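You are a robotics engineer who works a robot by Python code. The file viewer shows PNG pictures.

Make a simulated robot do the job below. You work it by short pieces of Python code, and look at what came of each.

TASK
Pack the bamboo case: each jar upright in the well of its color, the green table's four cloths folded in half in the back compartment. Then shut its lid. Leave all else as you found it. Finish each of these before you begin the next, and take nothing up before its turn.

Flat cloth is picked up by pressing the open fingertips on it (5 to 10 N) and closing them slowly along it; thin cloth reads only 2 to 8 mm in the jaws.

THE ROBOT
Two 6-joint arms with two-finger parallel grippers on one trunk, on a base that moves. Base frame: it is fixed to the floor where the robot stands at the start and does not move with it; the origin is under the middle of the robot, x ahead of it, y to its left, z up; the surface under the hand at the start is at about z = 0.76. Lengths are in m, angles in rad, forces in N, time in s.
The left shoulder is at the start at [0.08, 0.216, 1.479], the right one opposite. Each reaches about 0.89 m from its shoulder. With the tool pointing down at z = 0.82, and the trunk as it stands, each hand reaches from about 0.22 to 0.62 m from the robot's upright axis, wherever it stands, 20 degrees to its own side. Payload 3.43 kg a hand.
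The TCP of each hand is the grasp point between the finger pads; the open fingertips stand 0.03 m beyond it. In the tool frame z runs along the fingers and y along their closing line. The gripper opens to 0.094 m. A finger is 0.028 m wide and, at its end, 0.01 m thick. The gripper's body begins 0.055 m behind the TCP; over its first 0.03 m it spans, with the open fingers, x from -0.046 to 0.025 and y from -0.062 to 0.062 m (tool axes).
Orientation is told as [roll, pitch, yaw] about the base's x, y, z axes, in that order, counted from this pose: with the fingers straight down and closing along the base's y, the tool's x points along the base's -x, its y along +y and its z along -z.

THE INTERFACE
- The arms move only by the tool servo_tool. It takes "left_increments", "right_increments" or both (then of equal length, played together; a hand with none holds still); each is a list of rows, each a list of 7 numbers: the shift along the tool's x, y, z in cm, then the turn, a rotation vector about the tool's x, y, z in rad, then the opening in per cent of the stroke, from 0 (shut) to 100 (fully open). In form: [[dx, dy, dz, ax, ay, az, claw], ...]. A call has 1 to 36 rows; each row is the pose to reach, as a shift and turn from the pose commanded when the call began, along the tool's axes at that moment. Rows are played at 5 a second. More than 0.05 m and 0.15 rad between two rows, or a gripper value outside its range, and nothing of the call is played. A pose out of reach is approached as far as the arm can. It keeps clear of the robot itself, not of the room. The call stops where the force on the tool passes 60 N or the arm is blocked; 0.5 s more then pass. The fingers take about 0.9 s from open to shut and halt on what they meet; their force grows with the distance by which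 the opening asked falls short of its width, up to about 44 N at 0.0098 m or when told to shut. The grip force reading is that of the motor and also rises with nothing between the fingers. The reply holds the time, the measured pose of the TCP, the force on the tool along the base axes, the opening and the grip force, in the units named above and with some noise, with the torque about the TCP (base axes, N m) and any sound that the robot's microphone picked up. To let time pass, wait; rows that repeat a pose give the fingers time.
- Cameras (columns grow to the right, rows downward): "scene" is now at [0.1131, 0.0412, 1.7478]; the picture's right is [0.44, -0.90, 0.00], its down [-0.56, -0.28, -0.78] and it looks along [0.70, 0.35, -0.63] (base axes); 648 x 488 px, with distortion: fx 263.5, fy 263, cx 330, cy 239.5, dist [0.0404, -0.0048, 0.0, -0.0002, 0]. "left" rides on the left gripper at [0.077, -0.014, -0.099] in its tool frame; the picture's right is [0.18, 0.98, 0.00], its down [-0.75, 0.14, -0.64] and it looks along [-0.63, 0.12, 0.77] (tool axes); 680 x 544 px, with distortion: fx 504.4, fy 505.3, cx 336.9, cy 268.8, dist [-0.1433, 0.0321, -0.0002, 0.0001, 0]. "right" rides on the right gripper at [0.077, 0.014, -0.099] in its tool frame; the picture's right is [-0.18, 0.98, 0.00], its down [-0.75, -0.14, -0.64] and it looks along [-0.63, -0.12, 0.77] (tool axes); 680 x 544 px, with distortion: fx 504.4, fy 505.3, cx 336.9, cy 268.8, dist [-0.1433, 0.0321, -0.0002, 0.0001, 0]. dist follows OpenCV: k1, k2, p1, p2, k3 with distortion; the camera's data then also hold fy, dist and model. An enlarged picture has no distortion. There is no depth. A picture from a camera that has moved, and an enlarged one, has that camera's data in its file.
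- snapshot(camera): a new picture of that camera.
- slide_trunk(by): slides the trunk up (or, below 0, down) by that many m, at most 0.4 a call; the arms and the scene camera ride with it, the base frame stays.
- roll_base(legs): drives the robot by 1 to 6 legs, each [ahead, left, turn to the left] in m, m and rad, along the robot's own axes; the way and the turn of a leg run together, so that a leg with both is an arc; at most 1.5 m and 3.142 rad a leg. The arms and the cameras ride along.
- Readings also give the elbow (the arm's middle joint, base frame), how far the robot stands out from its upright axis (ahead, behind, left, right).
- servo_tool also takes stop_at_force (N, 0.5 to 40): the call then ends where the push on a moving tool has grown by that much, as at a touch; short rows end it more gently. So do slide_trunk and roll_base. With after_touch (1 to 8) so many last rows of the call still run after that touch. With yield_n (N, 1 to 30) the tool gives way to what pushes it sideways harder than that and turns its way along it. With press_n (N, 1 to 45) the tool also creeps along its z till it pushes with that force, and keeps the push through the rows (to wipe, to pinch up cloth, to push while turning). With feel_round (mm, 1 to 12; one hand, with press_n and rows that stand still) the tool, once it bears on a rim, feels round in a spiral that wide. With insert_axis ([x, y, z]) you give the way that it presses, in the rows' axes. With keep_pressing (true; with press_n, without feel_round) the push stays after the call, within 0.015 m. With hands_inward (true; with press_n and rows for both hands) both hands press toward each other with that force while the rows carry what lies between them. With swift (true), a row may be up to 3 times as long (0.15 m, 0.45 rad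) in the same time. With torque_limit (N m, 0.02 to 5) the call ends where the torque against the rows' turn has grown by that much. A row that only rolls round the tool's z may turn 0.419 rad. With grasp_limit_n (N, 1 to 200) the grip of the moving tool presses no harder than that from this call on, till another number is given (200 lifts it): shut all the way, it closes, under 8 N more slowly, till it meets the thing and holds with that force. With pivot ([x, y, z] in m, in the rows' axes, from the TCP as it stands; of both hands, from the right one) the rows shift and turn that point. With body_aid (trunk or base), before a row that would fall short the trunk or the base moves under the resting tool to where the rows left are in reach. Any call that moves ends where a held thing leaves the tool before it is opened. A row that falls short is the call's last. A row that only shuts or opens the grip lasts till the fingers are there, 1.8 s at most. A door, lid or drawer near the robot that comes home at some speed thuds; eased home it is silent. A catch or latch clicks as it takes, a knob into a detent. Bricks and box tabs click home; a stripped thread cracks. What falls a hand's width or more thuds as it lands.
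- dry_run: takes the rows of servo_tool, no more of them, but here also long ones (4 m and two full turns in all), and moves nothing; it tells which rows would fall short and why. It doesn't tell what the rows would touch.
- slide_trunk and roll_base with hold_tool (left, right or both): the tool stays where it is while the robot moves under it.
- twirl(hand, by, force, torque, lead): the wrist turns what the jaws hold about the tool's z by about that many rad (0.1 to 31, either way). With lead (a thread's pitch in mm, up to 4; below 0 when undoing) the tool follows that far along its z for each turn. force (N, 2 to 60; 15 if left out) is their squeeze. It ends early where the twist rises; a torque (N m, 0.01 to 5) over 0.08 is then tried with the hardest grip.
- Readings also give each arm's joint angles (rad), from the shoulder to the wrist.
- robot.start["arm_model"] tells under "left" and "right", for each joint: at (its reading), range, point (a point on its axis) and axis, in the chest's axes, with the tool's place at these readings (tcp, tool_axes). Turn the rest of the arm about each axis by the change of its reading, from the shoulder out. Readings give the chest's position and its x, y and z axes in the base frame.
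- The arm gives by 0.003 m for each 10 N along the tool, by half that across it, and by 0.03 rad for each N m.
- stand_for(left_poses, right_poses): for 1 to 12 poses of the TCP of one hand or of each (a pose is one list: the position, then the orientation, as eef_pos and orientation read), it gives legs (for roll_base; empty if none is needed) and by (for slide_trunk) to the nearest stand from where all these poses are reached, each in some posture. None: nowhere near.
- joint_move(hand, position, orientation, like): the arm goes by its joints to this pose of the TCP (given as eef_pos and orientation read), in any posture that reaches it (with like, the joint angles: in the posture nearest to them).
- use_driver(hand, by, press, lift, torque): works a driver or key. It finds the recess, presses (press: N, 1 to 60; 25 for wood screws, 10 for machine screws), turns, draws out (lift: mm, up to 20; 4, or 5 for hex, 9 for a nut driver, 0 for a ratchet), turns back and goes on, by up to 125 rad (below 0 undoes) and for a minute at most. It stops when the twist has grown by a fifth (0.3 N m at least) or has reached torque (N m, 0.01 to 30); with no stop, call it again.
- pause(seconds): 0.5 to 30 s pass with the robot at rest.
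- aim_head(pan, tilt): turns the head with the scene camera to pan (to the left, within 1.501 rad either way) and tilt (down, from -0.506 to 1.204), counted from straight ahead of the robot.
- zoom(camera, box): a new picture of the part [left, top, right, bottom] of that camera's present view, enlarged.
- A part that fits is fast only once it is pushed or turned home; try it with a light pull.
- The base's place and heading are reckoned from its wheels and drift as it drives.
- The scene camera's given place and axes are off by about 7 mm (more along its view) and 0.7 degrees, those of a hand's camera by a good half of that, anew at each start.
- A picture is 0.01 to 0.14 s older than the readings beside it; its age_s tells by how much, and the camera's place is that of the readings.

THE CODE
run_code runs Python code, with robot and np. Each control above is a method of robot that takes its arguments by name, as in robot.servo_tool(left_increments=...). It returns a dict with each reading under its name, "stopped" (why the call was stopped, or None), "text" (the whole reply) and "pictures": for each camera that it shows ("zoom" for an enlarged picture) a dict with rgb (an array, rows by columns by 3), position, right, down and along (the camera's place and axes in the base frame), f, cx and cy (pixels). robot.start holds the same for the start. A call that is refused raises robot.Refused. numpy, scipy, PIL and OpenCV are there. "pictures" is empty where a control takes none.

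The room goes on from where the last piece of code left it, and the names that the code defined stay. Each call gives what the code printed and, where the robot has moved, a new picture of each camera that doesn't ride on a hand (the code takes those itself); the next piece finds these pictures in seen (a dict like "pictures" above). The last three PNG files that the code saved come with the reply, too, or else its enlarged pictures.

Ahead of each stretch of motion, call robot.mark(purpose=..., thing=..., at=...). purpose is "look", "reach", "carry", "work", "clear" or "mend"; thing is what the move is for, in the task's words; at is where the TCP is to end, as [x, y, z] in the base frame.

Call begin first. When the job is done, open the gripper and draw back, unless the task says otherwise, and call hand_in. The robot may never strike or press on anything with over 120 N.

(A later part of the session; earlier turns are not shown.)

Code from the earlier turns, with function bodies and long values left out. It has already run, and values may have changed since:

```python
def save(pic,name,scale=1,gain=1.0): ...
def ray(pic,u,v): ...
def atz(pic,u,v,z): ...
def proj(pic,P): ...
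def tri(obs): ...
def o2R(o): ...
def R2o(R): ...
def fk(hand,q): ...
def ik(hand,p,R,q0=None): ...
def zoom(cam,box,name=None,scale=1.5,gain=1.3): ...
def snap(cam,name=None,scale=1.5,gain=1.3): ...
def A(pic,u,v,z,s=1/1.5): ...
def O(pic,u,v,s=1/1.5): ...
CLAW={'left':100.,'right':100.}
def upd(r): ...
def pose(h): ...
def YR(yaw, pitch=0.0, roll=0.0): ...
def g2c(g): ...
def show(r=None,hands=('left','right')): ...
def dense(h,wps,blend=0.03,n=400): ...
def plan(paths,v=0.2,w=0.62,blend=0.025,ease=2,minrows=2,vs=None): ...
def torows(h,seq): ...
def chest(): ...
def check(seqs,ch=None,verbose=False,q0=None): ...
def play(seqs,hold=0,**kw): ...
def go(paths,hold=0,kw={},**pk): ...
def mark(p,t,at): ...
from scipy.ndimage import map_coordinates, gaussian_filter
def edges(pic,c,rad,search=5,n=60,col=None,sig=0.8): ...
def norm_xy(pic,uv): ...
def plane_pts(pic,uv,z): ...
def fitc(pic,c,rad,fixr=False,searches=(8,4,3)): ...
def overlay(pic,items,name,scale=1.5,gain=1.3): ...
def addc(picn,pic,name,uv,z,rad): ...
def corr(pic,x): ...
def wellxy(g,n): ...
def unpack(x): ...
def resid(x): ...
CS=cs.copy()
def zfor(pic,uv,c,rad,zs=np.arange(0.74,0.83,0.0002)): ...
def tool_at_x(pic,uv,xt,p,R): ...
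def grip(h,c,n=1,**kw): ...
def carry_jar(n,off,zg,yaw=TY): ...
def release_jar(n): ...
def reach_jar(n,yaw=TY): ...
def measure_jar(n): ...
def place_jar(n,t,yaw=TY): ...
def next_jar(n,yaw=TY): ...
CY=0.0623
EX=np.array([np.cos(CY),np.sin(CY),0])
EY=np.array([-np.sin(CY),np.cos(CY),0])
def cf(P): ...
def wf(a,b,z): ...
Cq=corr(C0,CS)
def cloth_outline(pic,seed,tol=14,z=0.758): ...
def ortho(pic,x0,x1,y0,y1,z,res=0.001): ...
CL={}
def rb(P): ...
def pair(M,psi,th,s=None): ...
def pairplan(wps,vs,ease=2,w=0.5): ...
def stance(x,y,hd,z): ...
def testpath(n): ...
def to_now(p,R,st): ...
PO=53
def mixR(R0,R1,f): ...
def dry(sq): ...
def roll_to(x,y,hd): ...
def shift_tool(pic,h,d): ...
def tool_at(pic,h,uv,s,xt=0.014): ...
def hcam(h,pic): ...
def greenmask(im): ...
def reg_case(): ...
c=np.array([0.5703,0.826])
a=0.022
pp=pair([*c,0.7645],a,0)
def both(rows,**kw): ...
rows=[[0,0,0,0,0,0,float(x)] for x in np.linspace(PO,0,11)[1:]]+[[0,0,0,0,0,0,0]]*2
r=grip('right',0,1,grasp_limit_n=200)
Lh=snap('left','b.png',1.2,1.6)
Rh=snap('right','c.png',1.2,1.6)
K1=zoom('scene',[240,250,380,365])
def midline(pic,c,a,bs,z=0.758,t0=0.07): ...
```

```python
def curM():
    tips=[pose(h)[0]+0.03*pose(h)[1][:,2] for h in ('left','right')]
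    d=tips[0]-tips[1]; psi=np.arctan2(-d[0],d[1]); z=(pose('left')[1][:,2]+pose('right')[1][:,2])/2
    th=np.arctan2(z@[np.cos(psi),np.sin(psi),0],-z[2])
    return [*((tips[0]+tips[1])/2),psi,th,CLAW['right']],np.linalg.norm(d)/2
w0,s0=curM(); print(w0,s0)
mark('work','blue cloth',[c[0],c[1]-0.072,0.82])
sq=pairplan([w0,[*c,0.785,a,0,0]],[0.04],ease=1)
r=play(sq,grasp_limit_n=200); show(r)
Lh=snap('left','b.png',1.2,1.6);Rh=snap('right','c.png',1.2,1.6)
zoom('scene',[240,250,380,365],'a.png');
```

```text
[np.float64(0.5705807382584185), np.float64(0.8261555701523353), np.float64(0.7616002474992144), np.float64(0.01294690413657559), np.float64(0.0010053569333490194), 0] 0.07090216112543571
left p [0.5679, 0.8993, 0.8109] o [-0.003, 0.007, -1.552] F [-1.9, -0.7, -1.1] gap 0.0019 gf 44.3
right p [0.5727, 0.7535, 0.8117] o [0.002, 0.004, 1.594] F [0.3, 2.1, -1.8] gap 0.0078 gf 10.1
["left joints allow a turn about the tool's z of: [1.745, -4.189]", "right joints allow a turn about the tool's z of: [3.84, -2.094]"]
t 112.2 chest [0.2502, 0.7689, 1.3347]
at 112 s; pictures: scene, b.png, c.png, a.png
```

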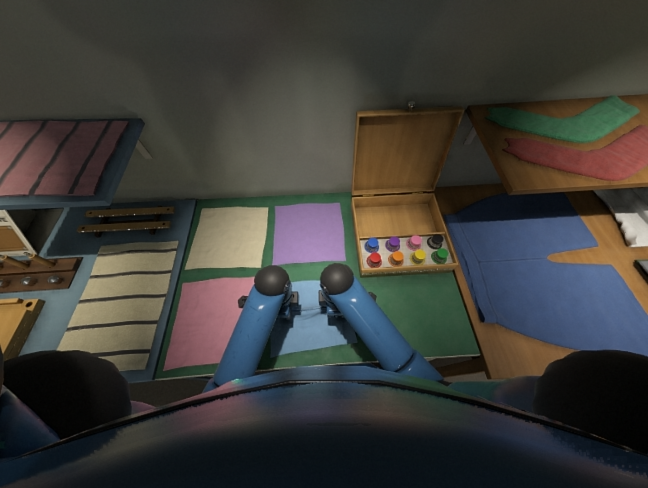

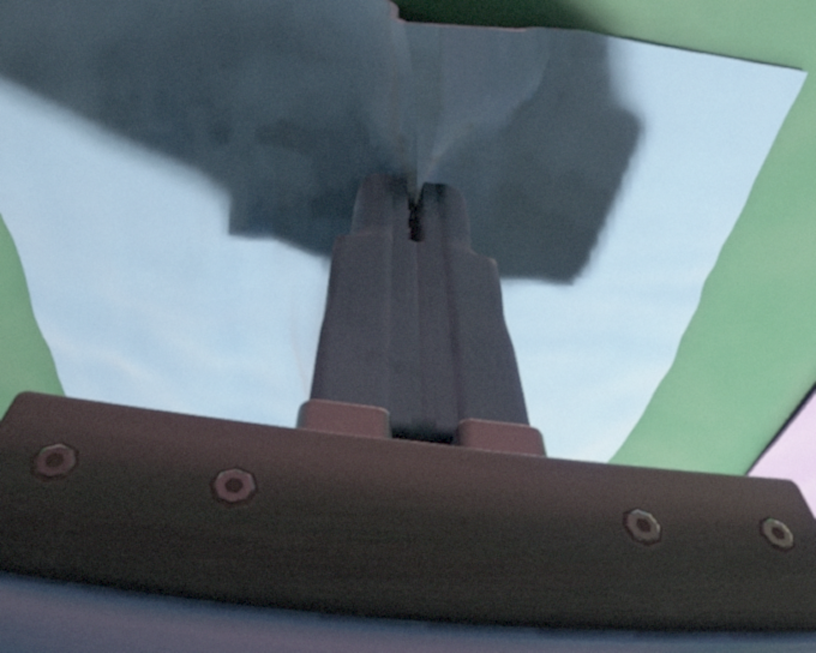

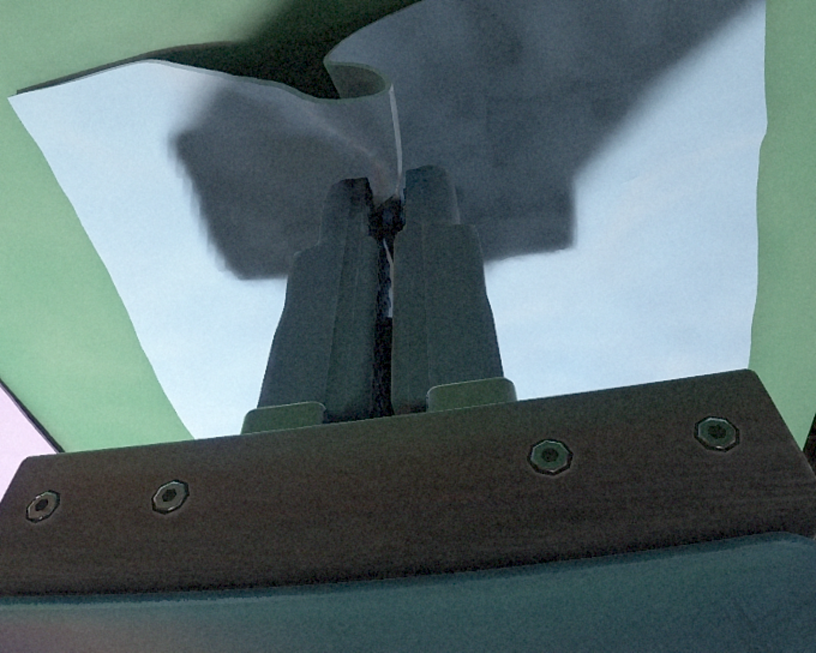

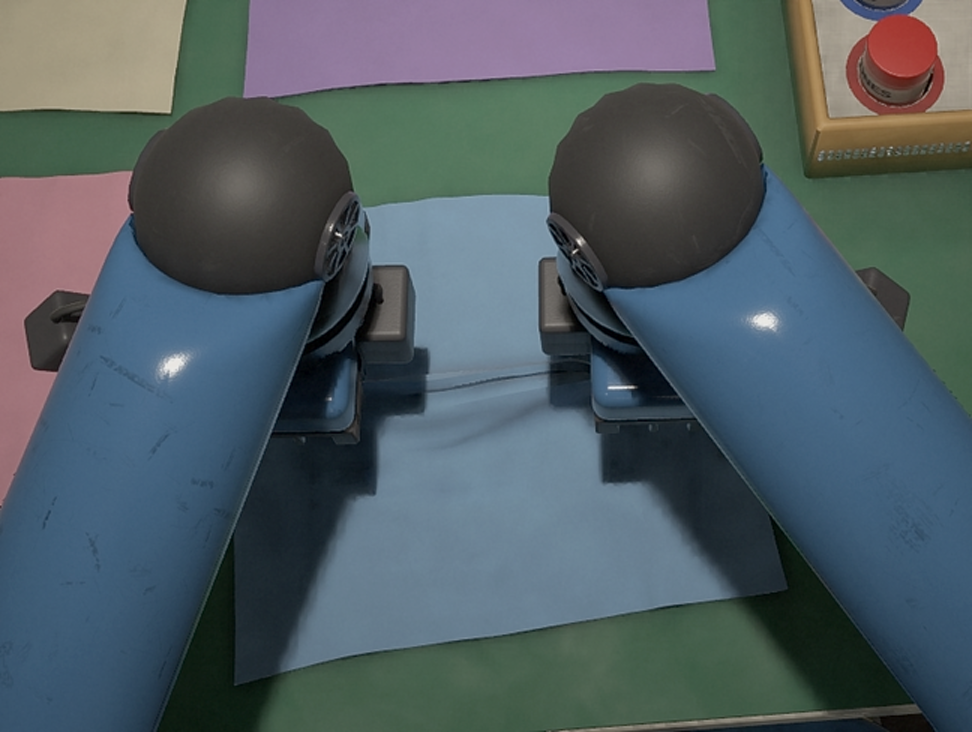

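```python
w0,s0=curM(); print(w0,s0)
mark('carry','blue cloth',pair(wf(0.25,0.003,0.95),CY,0.7)['right'][0])
sq=pairplan([w0,[c[0],c[1],0.85,a,0.12,0],[c[0]+0.02,c[1],0.90,a,0.3,0],[0.66,0.825,0.925,CY,0.5,0]],[0.09,0.1,0.12])
check(sq); d=dry(sq); print(d); assert 'short' not in d
r=play(sq); show(r)
Lh=snap('left','b.png',1.2,1.6);Rh=snap('right','c.png',1.2,1.6)
zoom('scene',[230,200,390,330],'a.png');
```

```text
[np.float64(0.5702244347281997), np.float64(0.82644345472305), np.float64(0.781300584996385), np.float64(0.033086830083327474), np.float64(-0.002469589694675605), 0.0] 0.07310591838335068
left rows 12 bad [] qmin [-0.43 -0.31  0.    2.11 -0.23 -1.9  -1.19] qmax [-0.35 -0.23  0.    2.46 -0.   -1.75 -1.17] elbow zmin 0.973
right rows 12 bad [] qmin [-0.79 -0.12  0.    1.95 -0.3  -1.96 -1.05] qmax [-0.7  -0.05  0.    2.29 -0.   -1.79 -0.88] elbow zmin 0.971
every row is in reach
left p [0.6412, 0.8962, 0.9509] o [0.503, -0.002, -1.505] F [-1.3, -0.1, 0.3] gap 0.0019 gf 44.2
right p [0.6496, 0.752, 0.9522] o [-0.506, 0.0, 1.632] F [-2.1, 1.8, -2.3] gap 0.0078 gf 8.9
["left joints allow a turn about the tool's z of: [1.745, -4.189]", "right joints allow a turn about the tool's z of: [4.014, -1.92]"]
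t 115.1 chest [0.2501, 0.769, 1.3347]
at 115 s; pictures: scene, b.png, c.png, a.png
```

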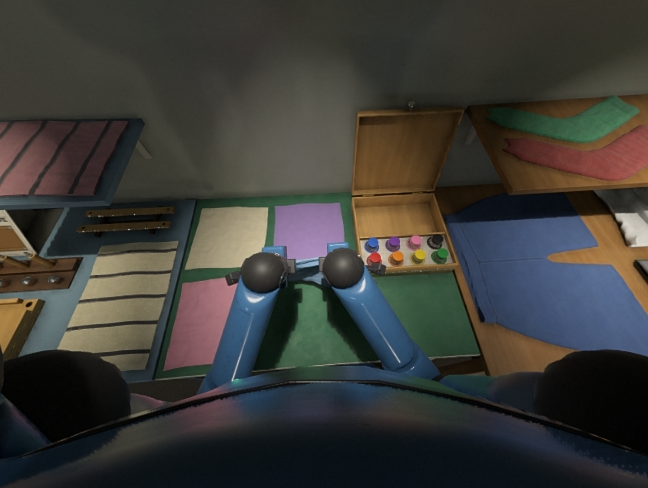

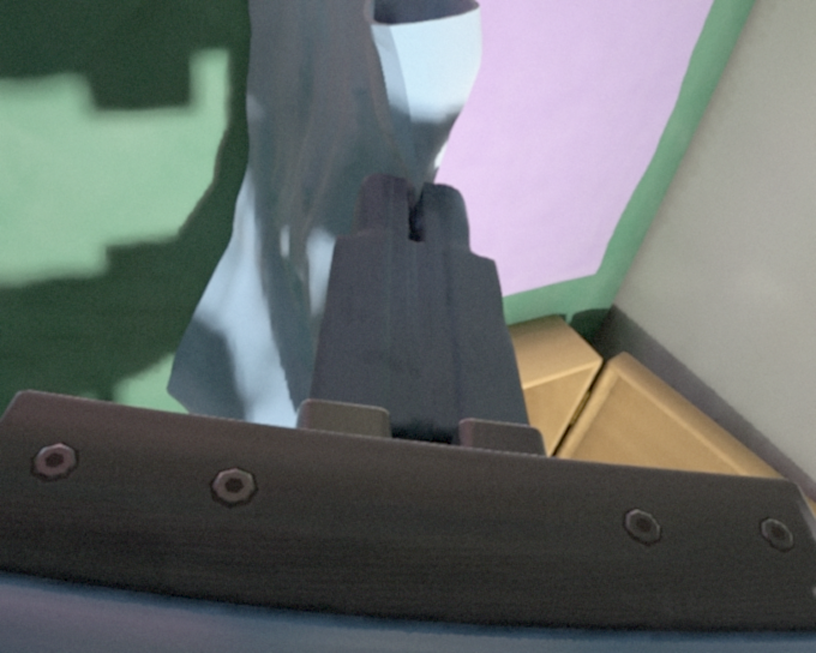

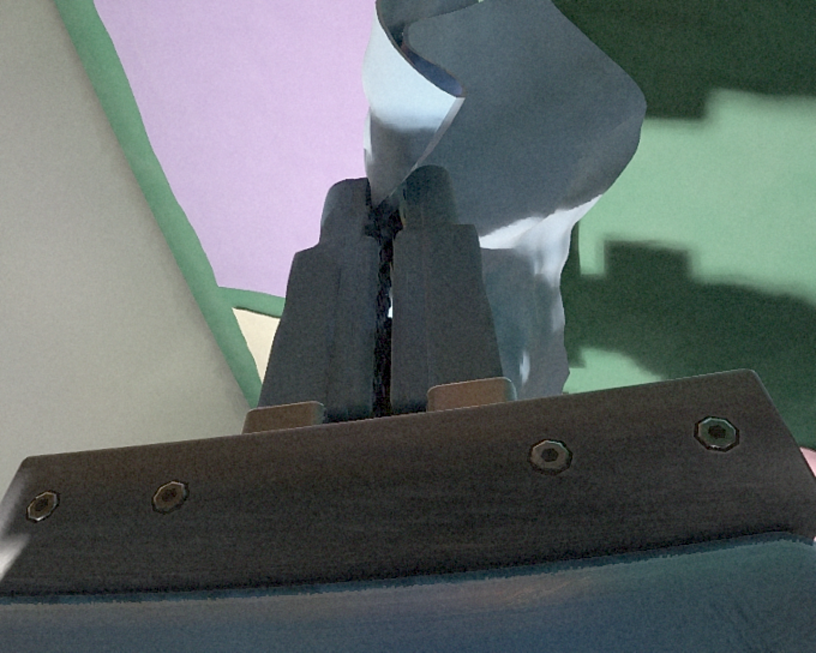

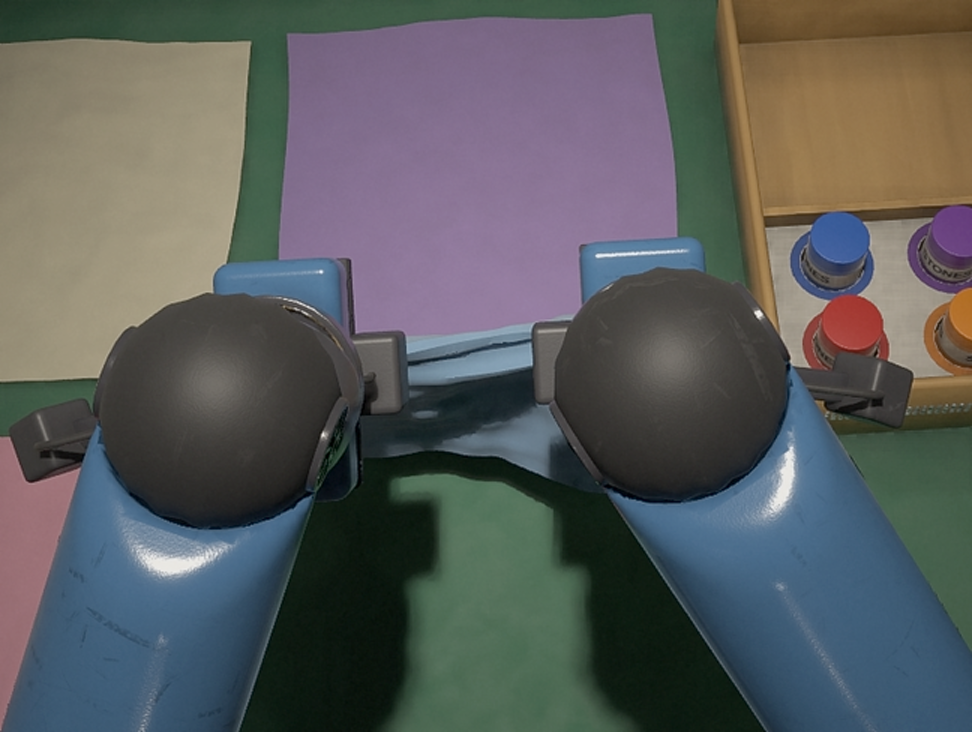

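```python
K2=corr(zoom('scene',[230,200,390,330]),CS)
w0,s0=curM(); print(w0)
def rel(P): 
    d=np.array(P)-np.array(w0[:3])+[0,0,0.0035]; return np.array([d@EX,d@EY,d[2]]).round(3)
for uv in [(365,458),(440,452),(520,470),(600,490)]:
    print(uv,[rel(A(K2,*uv,z)) for z in (0.80,0.815,0.83)])
Lq=hcam('left',Lh);Rq2=hcam('right',Rh)
for uv in [(170,393),(237,235),(248,100)]: print('L',uv,[rel(A(Lq,*uv,z,1/1.2)) for z in (0.80,0.815,0.83)])
for uv in [(645,105),(570,240),(566,370),(555,5)]: print('R',uv,[rel(A(Rq2,*uv,z,1/1.2)) for z in (0.80,0.815,0.83)])
zoom('scene',[270,245,345,300],'a.png',1.5,2.0);
```

```text
[np.float64(0.6598735470432426), np.float64(0.8249938796918781), np.float64(0.9252875677673107), np.float64(0.05873174208345576), np.float64(0.5044999284288589), 0.0]
(365, 458) [array([-0.004,  0.071, -0.122]), array([-0.01 ,  0.069, -0.107]), array([-0.016,  0.067, -0.092])]
(440, 452) [array([-0.003,  0.03 , -0.122]), array([-0.009,  0.028, -0.107]), array([-0.015,  0.027, -0.092])]
(520, 470) [array([-0.017, -0.014, -0.122]), array([-0.022, -0.014, -0.107]), array([-0.028, -0.015, -0.092])]
(600, 490) [array([-0.031, -0.057, -0.122]), array([-0.037, -0.057, -0.107]), array([-0.042, -0.056, -0.092])]
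L (170, 393) [array([-0.04 , -0.104, -0.122]), array([-0.042, -0.087, -0.107]), array([-0.045, -0.071, -0.092])]
L (237, 235) [array([-0.004, -0.009, -0.122]), array([-0.008,  0.002, -0.107]), array([-0.013,  0.012, -0.092])]
L (248, 100) [array([-0.001,  0.056, -0.122]), array([-0.006,  0.062, -0.107]), array([-0.011,  0.068, -0.092])]
R (645, 105) [array([-0.036, -0.057, -0.122]), array([-0.039, -0.063, -0.107]), array([-0.041, -0.07 , -0.092])]
R (570, 240) [array([-0.005,  0.009, -0.122]), array([-0.01 , -0.001, -0.107]), array([-0.014, -0.012, -0.092])]
R (566, 370) [array([-0.002,  0.095, -0.122]), array([-0.007,  0.079, -0.107]), array([-0.012,  0.063, -0.092])]
R (555, 5) [array([-0.002, -0.095, -0.122]), array([-0.007, -0.098, -0.107]), array([-0.012, -0.102, -0.092])]
at 115 s; pictures: a.png
```

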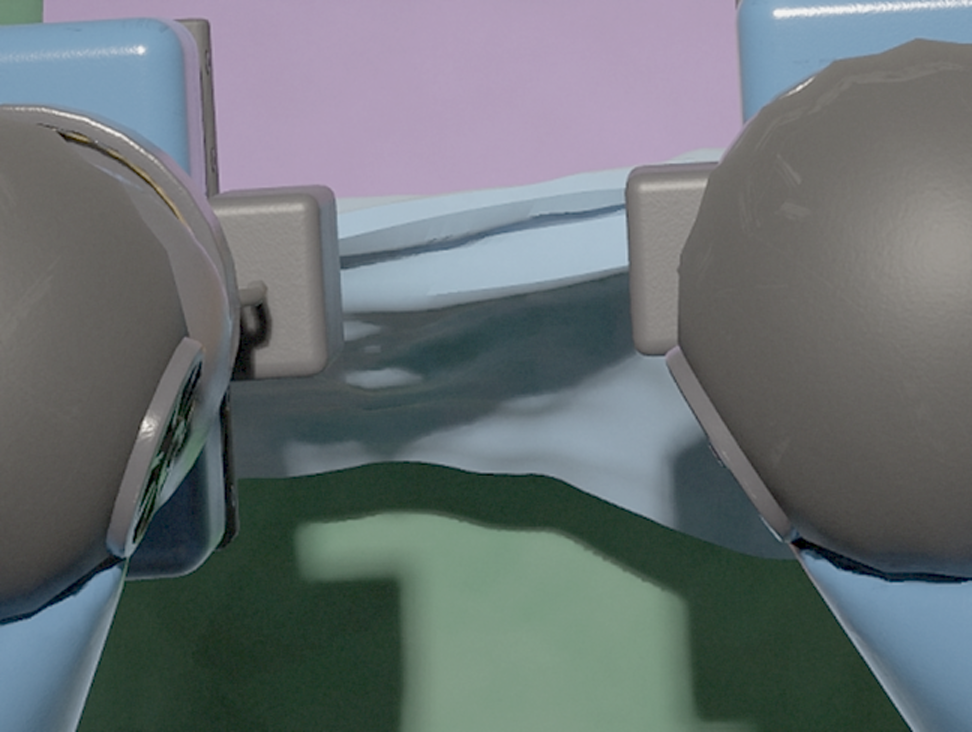

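```python
pr,Rr=pose('right')
for uv in [(911,367),(903,425),(873,352),(873,418)]:
    print(uv,[ (Rr.T@(A(K2,*uv,z)+[0,0,0.0035]-pr)).round(3) for z in (1.02,1.04,1.06)])
BC=0.004
def shelf_clear(sq):
    # right hand's camera box and wrist ball against the shelf's slab
    m=9
    box=np.array([[x,y,z] for x in (0.06,0.112) for y in (-0.008,0.038) for z in (-0.135,-0.08)])
    for p,R,_ in sq['right']:
        pts=[(p+R@b,0) for b in box]+[(p-0.205*R[:,2],0.052)]
        for P,rad in pts:
            ye=0.346+(P[0]-0.76)*0.063
            d=np.array([max(0.757-P[0],0),max(P[1]-ye,0),max(1.07-P[2],P[2]-1.10,0)])
            m=min(m,np.linalg.norm(d)-rad)
    return m
w0,s0=curM()
sq=pairplan([w0,[*wf(0.20,0.29,0.96),CY,0.7,0],[*wf(0.235,0.022,0.958),CY,0.72,0],[*wf(0.24,0.018,0.93),CY,0.72,0],[*wf(0.255,BC,0.91),CY,0.7,0]],[0.13,0.13,0.06,0.05])
check(sq); d=dry(sq); print(d,shelf_clear(sq))
```

```text
(911, 367) [array([ 0.109,  0.01 , -0.087]), array([ 0.103,  0.008, -0.109]), array([ 0.098,  0.006, -0.13 ])]
(903, 425) [array([ 0.101,  0.032, -0.099]), array([ 0.096,  0.029, -0.12 ]), array([ 0.091,  0.026, -0.142])]
(873, 352) [array([ 0.094,  0.003, -0.083]), array([ 0.09 ,  0.001, -0.105]), array([ 0.085, -0.   , -0.127])]
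(873, 418) [array([ 0.09 ,  0.028, -0.097]), array([ 0.085,  0.026, -0.119]), array([ 0.081,  0.023, -0.14 ])]
left rows 26 bad [] qmin [-0.71 -0.21  0.    0.88 -0.51 -1.74 -1.29] qmax [-0.28  0.77  0.    2.42 -0.21 -1.16 -0.72] elbow zmin 0.971
right rows 26 bad [] qmin [-0.71 -0.04  0.    1.56 -0.31 -1.78 -1.84] qmax [ 0.21  0.38  0.    2.25  0.18 -1.26 -1.05] elbow zmin 0.971
every row is in reach 0.008081361767162953
at 115 s; pictures: scene
```

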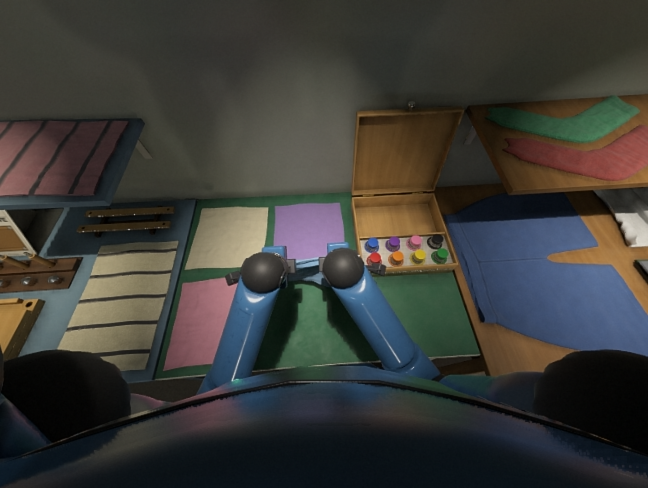

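```python
sq=pairplan([w0,[*wf(0.20,0.29,0.955),CY,0.7,0],[*wf(0.235,0.026,0.952),CY,0.72,0],[*wf(0.24,0.022,0.925),CY,0.72,0],[*wf(0.255,BC,0.905),CY,0.7,0]],[0.13,0.13,0.06,0.05])
print(shelf_clear(sq))
r=play(sq); show(r)
Lh=snap('left','b.png',1.2,1.6);Rh=snap('right','c.png',1.2,1.6)
K3=corr(zoom('scene',[340,150,470,260],'a.png'),CS)
```

```text
0.013035741700295674
left p [0.9193, 0.6057, 0.9266] o [0.698, 0.002, -1.506] F [0.2, 2.3, -0.8] gap 0.0019 gf 43.9
right p [0.9281, 0.4612, 0.9258] o [-0.695, 0.003, 1.637] F [1.5, 2.6, -0.2] gap 0.0078 gf 8.7
["left joints allow a turn about the tool's z of: [2.269, -3.665]", "right joints allow a turn about the tool's z of: [4.712, -1.047]"]
t 121.1 chest [0.2503, 0.7688, 1.3347]
at 122 s; pictures: scene, b.png, c.png, a.png
```

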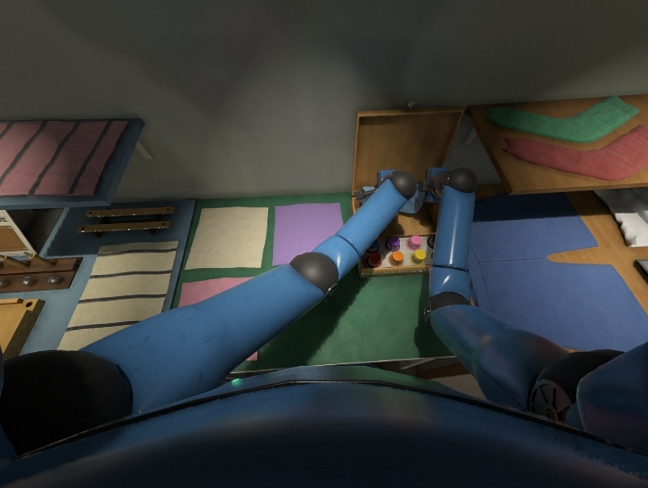

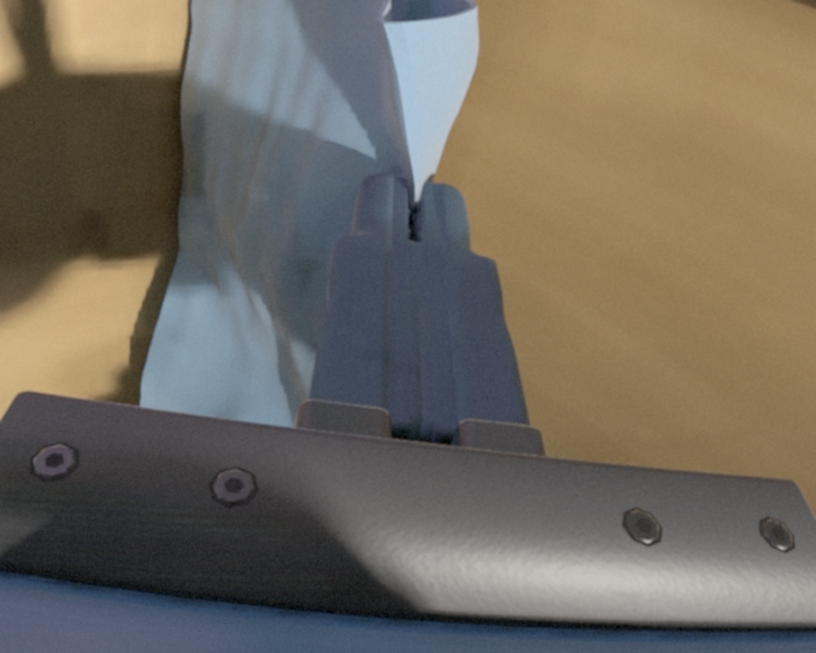

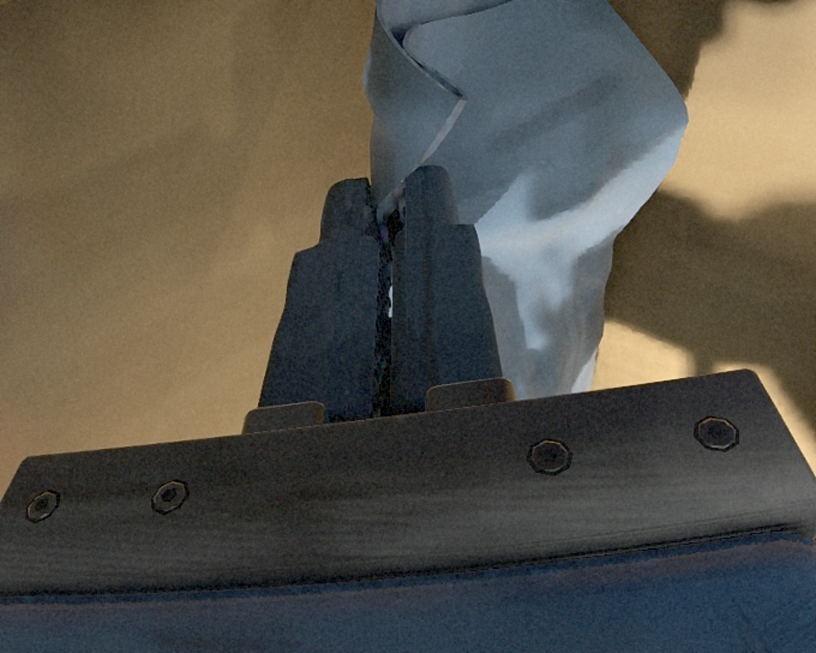

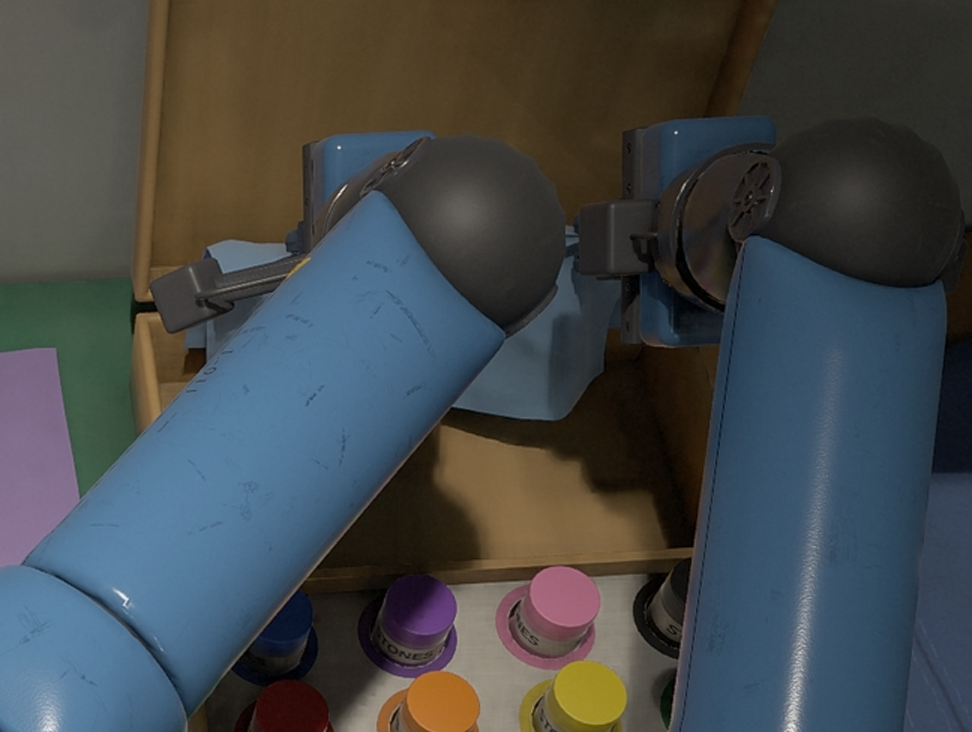

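```python
print([cf(A(K3,557,418,z)) for z in (0.78,0.79,0.80)],[cf(A(K3,603,372,z)) for z in (0.78,0.79,0.80)],[cf(A(K3,187,348,z)) for z in (0.79,0.80,0.82)])
w0,s0=curM()
sq=pairplan([w0,[*wf(0.286,BC,0.895),CY,0.68,0],[*wf(0.283,BC,0.875),CY,0.65,0],[*wf(0.235,BC,0.835),CY,0.52,0],[*wf(0.19,BC,0.806),CY,0.38,0],[*wf(0.167,BC,0.797),CY,0.31,0],[*wf(0.164,BC,0.784),CY,0.28,0]],[0.05,0.05,0.06,0.06,0.05,0.04])
check(sq); d=dry(sq); print(d,shelf_clear(sq))
```

```text
[array([ 0.2301, -0.0758,  0.78  ]), array([ 0.2232, -0.0713,  0.79  ]), array([ 0.2163, -0.0669,  0.8   ])] [array([ 0.2596, -0.1088,  0.78  ]), array([ 0.2524, -0.104 ,  0.79  ]), array([ 0.2451, -0.0991,  0.8   ])] [array([0.2842, 0.1247, 0.79  ]), array([0.2765, 0.1266, 0.8   ]), array([0.2612, 0.1305, 0.82  ])]
left rows 22 bad [] qmin [-0.71  0.78  0.    0.37 -0.53 -1.18 -0.73] qmax [-0.66  0.98  0.    0.84 -0.21 -0.92 -0.62] elbow zmin 1.104
right rows 22 bad [] qmin [ 0.19  0.33  0.    1.34  0.08 -1.44 -1.85] qmax [ 0.21  0.46  0.    1.53  0.18 -1.17 -1.84] elbow zmin 1.004
every row is in reach 0.03559038985280916
at 122 s; pictures: scene
```

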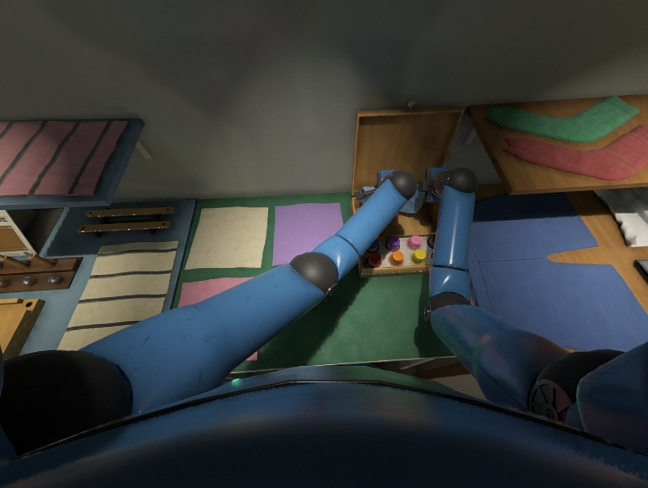

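```python
mark('carry','blue cloth',sq['right'][-1][0])
r=play(sq); show(r)
Lh=snap('left','b.png',1.2,1.6);Rh=snap('right','c.png',1.2,1.6)
K3=corr(zoom('scene',[340,170,470,280],'a.png'),CS)
```

```text
left p [0.8391, 0.5996, 0.8129] o [0.281, 0.002, -1.51] F [1.3, 1.5, 3.0] gap 0.0019 gf 44.3
right p [0.8485, 0.4563, 0.8134] o [-0.283, -0.005, 1.625] F [-0.3, 0.1, 0.2] gap 0.0078 gf 9.4
["left joints allow a turn about the tool's z of: [2.269, -3.665]", "right joints allow a turn about the tool's z of: [4.712, -1.047]"]
t 126.5 chest [0.2503, 0.7688, 1.3347]
at 126 s; pictures: scene, b.png, c.png, a.png
```

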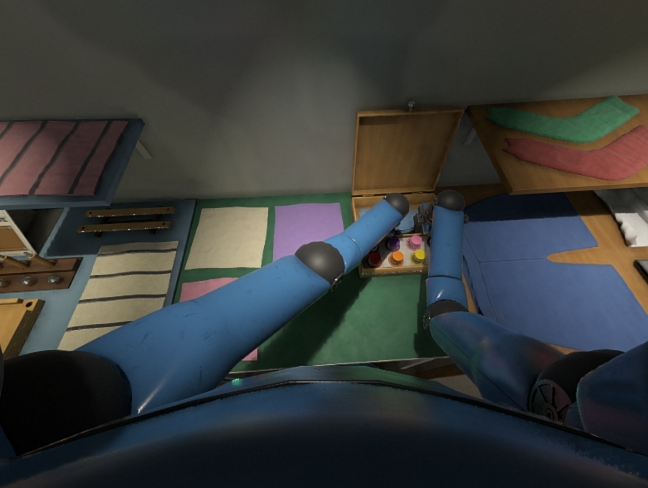

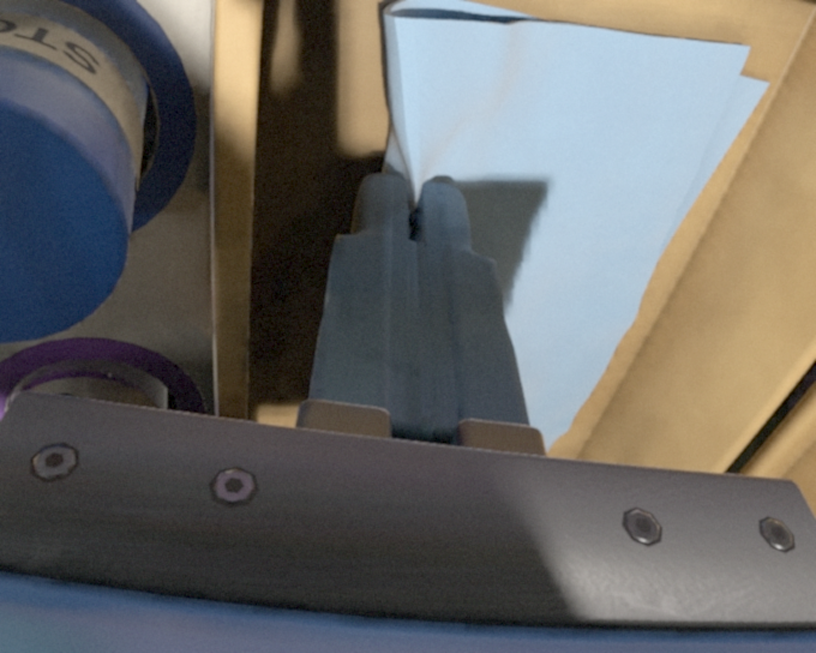

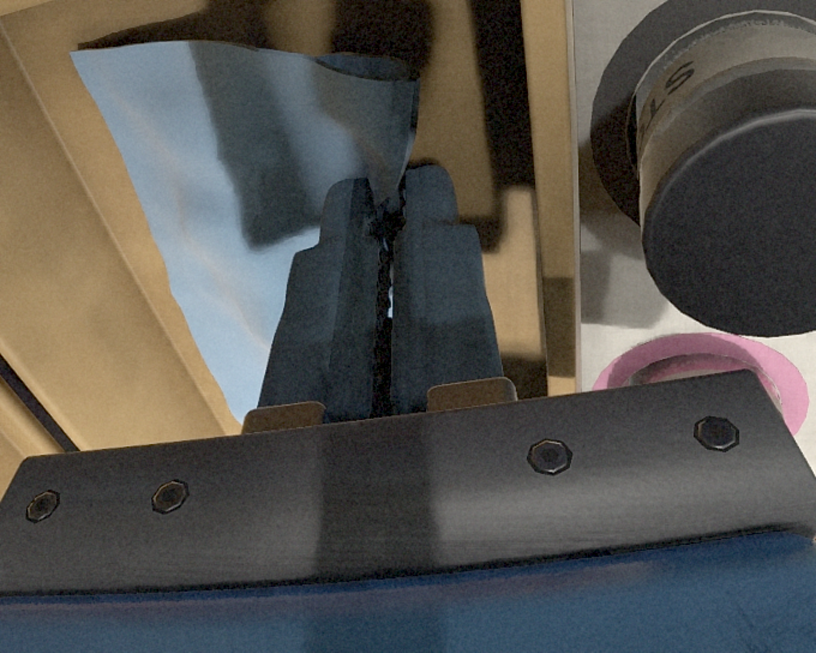

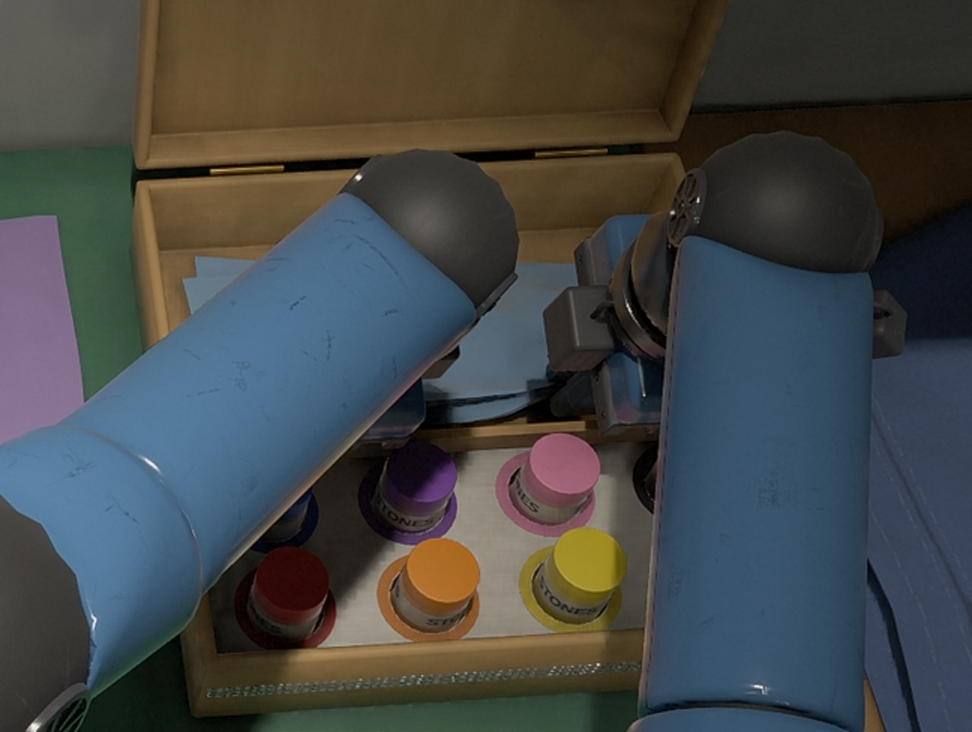

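```python
Lq=hcam('left',Lh);Rq2=hcam('right',Rh)
print('top R corner',cf(A(Rq2,70,52,0.767,1/1.2)),'top L',cf(A(Lq,749,45,0.769,1/1.2)),'bot L',cf(A(Lq,770,82,0.767,1/1.2)),'scene',cf(A(K3,183,279,0.766)),cf(A(K3,195,257,0.764)))
w0,s0=curM()
mark('clear','blue cloth',pose('right')[0]+[0,0,0.1])
r=both([[0,0,0,0,0,0,20]]); show(r)
w0,s0=curM()
sq=pairplan([w0,[*wf(0.161,BC,0.81),CY,0.3,22],[*wf(0.165,BC+0.005,0.85),CY,0.32,36],[*wf(0.17,0.05,0.865),CY,0.33,PO]],[0.05,0.08,0.12])
check(sq); d=dry(sq); print(d,shelf_clear(sq)); assert 'short' not in d
r=play(sq); show(r)
Lh=snap('left','b.png',1.2,1.6);Rh=snap('right','c.png',1.2,1.6)
K3=corr(zoom('scene',[340,170,470,280],'a.png'),CS)
```

```text
top R corner [ 0.2575 -0.1212  0.767 ] top L [0.2603 0.1304 0.769 ] bot L [0.2777 0.121  0.767 ] scene [0.258  0.1282 0.766 ] [0.2743 0.1191 0.764 ]
left p [0.8393, 0.5995, 0.8126] o [0.281, 0.002, -1.51] F [1.2, 1.6, 2.9] gap 0.0189 gf 0.0
right p [0.8487, 0.4562, 0.813] o [-0.283, -0.005, 1.625] F [-0.7, -0.1, -0.1] gap 0.0189 gf 0.1
["left joints allow a turn about the tool's z of: [2.269, -3.665]", "right joints allow a turn about the tool's z of: [4.712, -1.047]"]
t 127.2 chest [0.2503, 0.7687, 1.3347]
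left rows 9 bad [] qmin [-0.71  0.62  0.    0.51 -0.22 -1.51 -0.87] qmax [-0.65  0.84  0.    1.14 -0.22 -1.15 -0.73] elbow zmin 1.062
right rows 9 bad [] qmin [ 0.12  0.32  0.    1.38  0.06 -1.63 -1.85] qmax [ 0.21  0.33  0.    1.63  0.08 -1.44 -1.74] elbow zmin 1.002
every row is in reach 0.05620410428951086
left p [0.8404, 0.6467, 0.8938] o [0.332, -0.002, -1.511] F [0.1, -0.6, -0.9] gap 0.0511 gf 0.0
right p [0.8493, 0.5028, 0.8938] o [-0.328, -0.002, 1.639] F [0.1, -0.8, -1.8] gap 0.0507 gf 0.1
["left joints allow a turn about the tool's z of: [2.094, -3.84]", "right joints allow a turn about the tool's z of: [4.712, -1.222]"]
t 129.8 chest [0.2501, 0.7689, 1.3347]
at 130 s; pictures: scene, b.png, c.png, a.png
```

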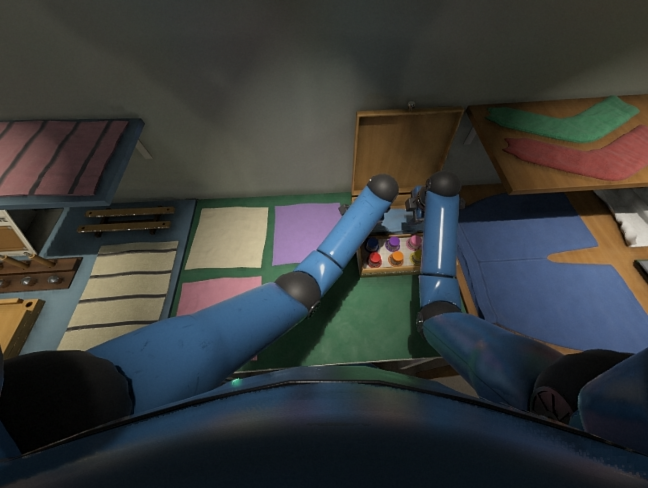

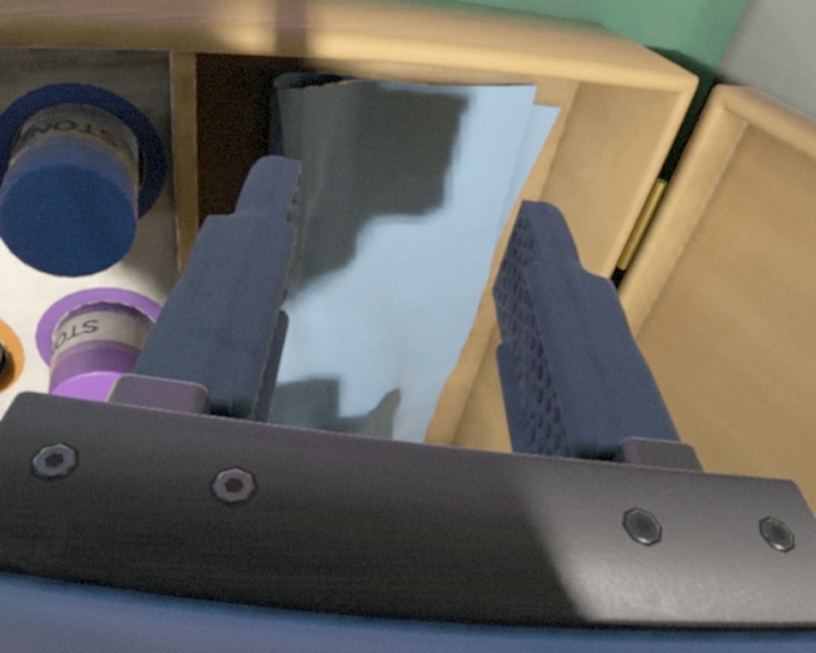

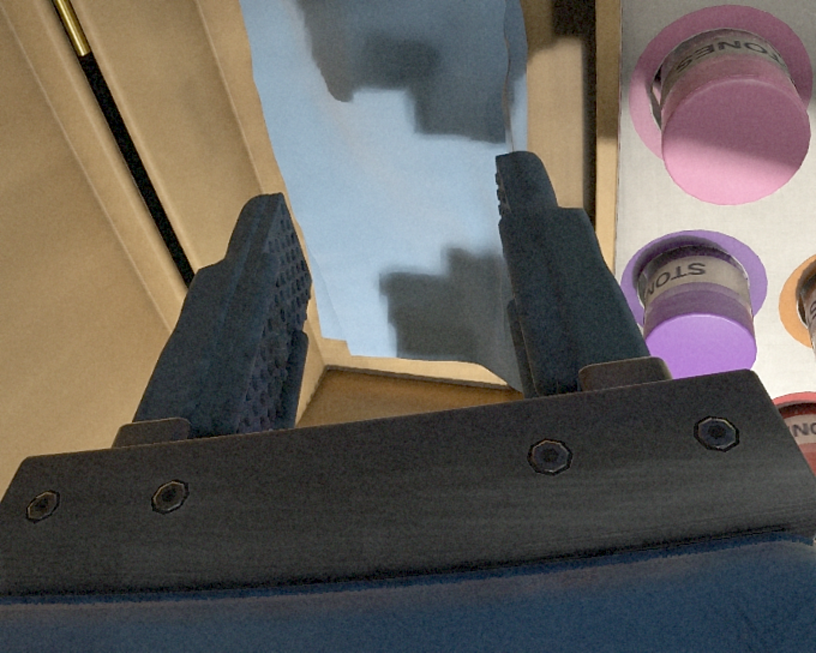

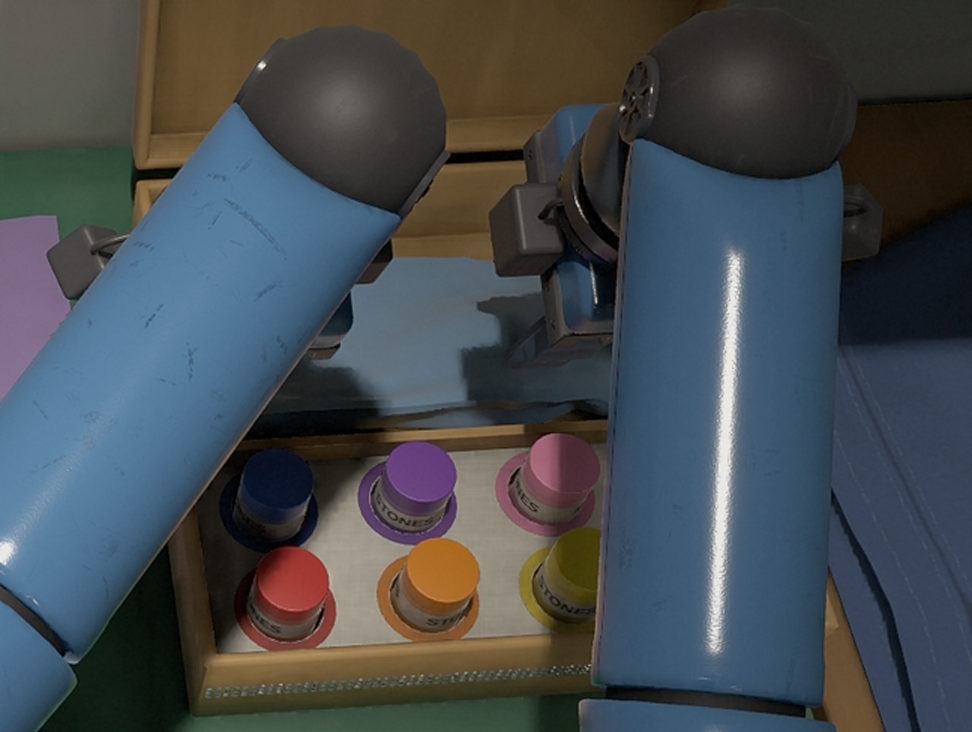

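```python
c,a=CL['purple']; c=c+[0.0003,0.001]
w0,s0=curM()
mark('reach','purple cloth',pair([*c,0.762],a,0)['right'][0])
sq=pairplan([w0,[c[0],c[1]-0.045,0.86,a,0.1,PO],[*c,0.835,a,0.02,PO],[*c,0.805,a,0,PO]],[0.18,0.14,0.1])
check(sq); d=dry(sq); print(d); assert 'short' not in d
r=play(sq); show(r)
Lh=snap('left','b.png',1.2,1.6);Rh=snap('right','c.png',1.2,1.6)
K3=corr(zoom('scene',[345,175,455,258],'a.png'),CS)
print(midline(hcam('right',Rh),c,a,[-0.09,-0.072,-0.05,-0.03,0],t0=0.1))
print(midline(hcam('left',Lh),c,a,[0.09,0.072,0.05,0.03,0],t0=0.1))
print(midline(Cq,c,a,[-0.11,-0.072,-0.03,0,0.03,0.072,0.11],t0=0.1))
```

```text
left rows 12 bad [] qmin [-0.64  0.48  0.    1.17 -0.21 -1.78 -1.39] qmax [-0.13  0.61  0.    1.4   0.   -1.53 -0.89] elbow zmin 1.031
right rows 12 bad [] qmin [-0.39  0.32  0.    0.87 -0.03 -1.74 -1.72] qmax [ 0.1   0.69  0.    1.63  0.05 -1.56 -1.24] elbow zmin 1.003
every row is in reach
left p [0.8552, 0.9152, 0.8344] o [-0.003, 0.0, -1.513] F [-1.1, -2.5, 2.4] gap 0.0511 gf 0.1
right p [0.864, 0.7722, 0.8337] o [0.003, 0.005, 1.627] F [0.1, 2.8, 1.3] gap 0.0507 gf 0.0
["left joints allow a turn about the tool's z of: [1.571, -4.363]", "right joints allow a turn about the tool's z of: [4.189, -1.745]"]
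t 132.7 chest [0.2504, 0.7691, 1.3347]
[[-0.09   -0.1254  0.1252 -0.0001  0.2506]
 [-0.072  -0.1248  0.1256  0.0004  0.2504]
 [-0.05   -0.1248  0.1268  0.001   0.2516]
 [-0.03   -0.125   0.1284  0.0017  0.2534]
 [ 0.     -0.1266  0.1304  0.0019  0.257 ]]
[[ 0.09       nan  0.1266     nan     nan]
 [ 0.072      nan  0.1272     nan     nan]
 [ 0.05   -0.1308  0.13   -0.0004  0.2608]
 [ 0.03   -0.1306  0.133   0.0012  0.2636]
 [ 0.     -0.1312  0.1336  0.0012  0.2648]]
[[-0.11   -0.1274  0.1262 -0.0006  0.2536]
 [-0.072  -0.1248  0.1244 -0.0002  0.2492]
 [-0.03   -0.1262  0.1276  0.0007  0.2538]
 [ 0.     -0.1264  0.1292  0.0014  0.2556]
 [ 0.03   -0.1264  0.1292  0.0014  0.2556]
 [ 0.072  -0.1264  0.124  -0.0012  0.2504]
 [ 0.11   -0.1302  0.1222 -0.004   0.2524]]
at 133 s; pictures: scene, b.png, c.png, a.png
```

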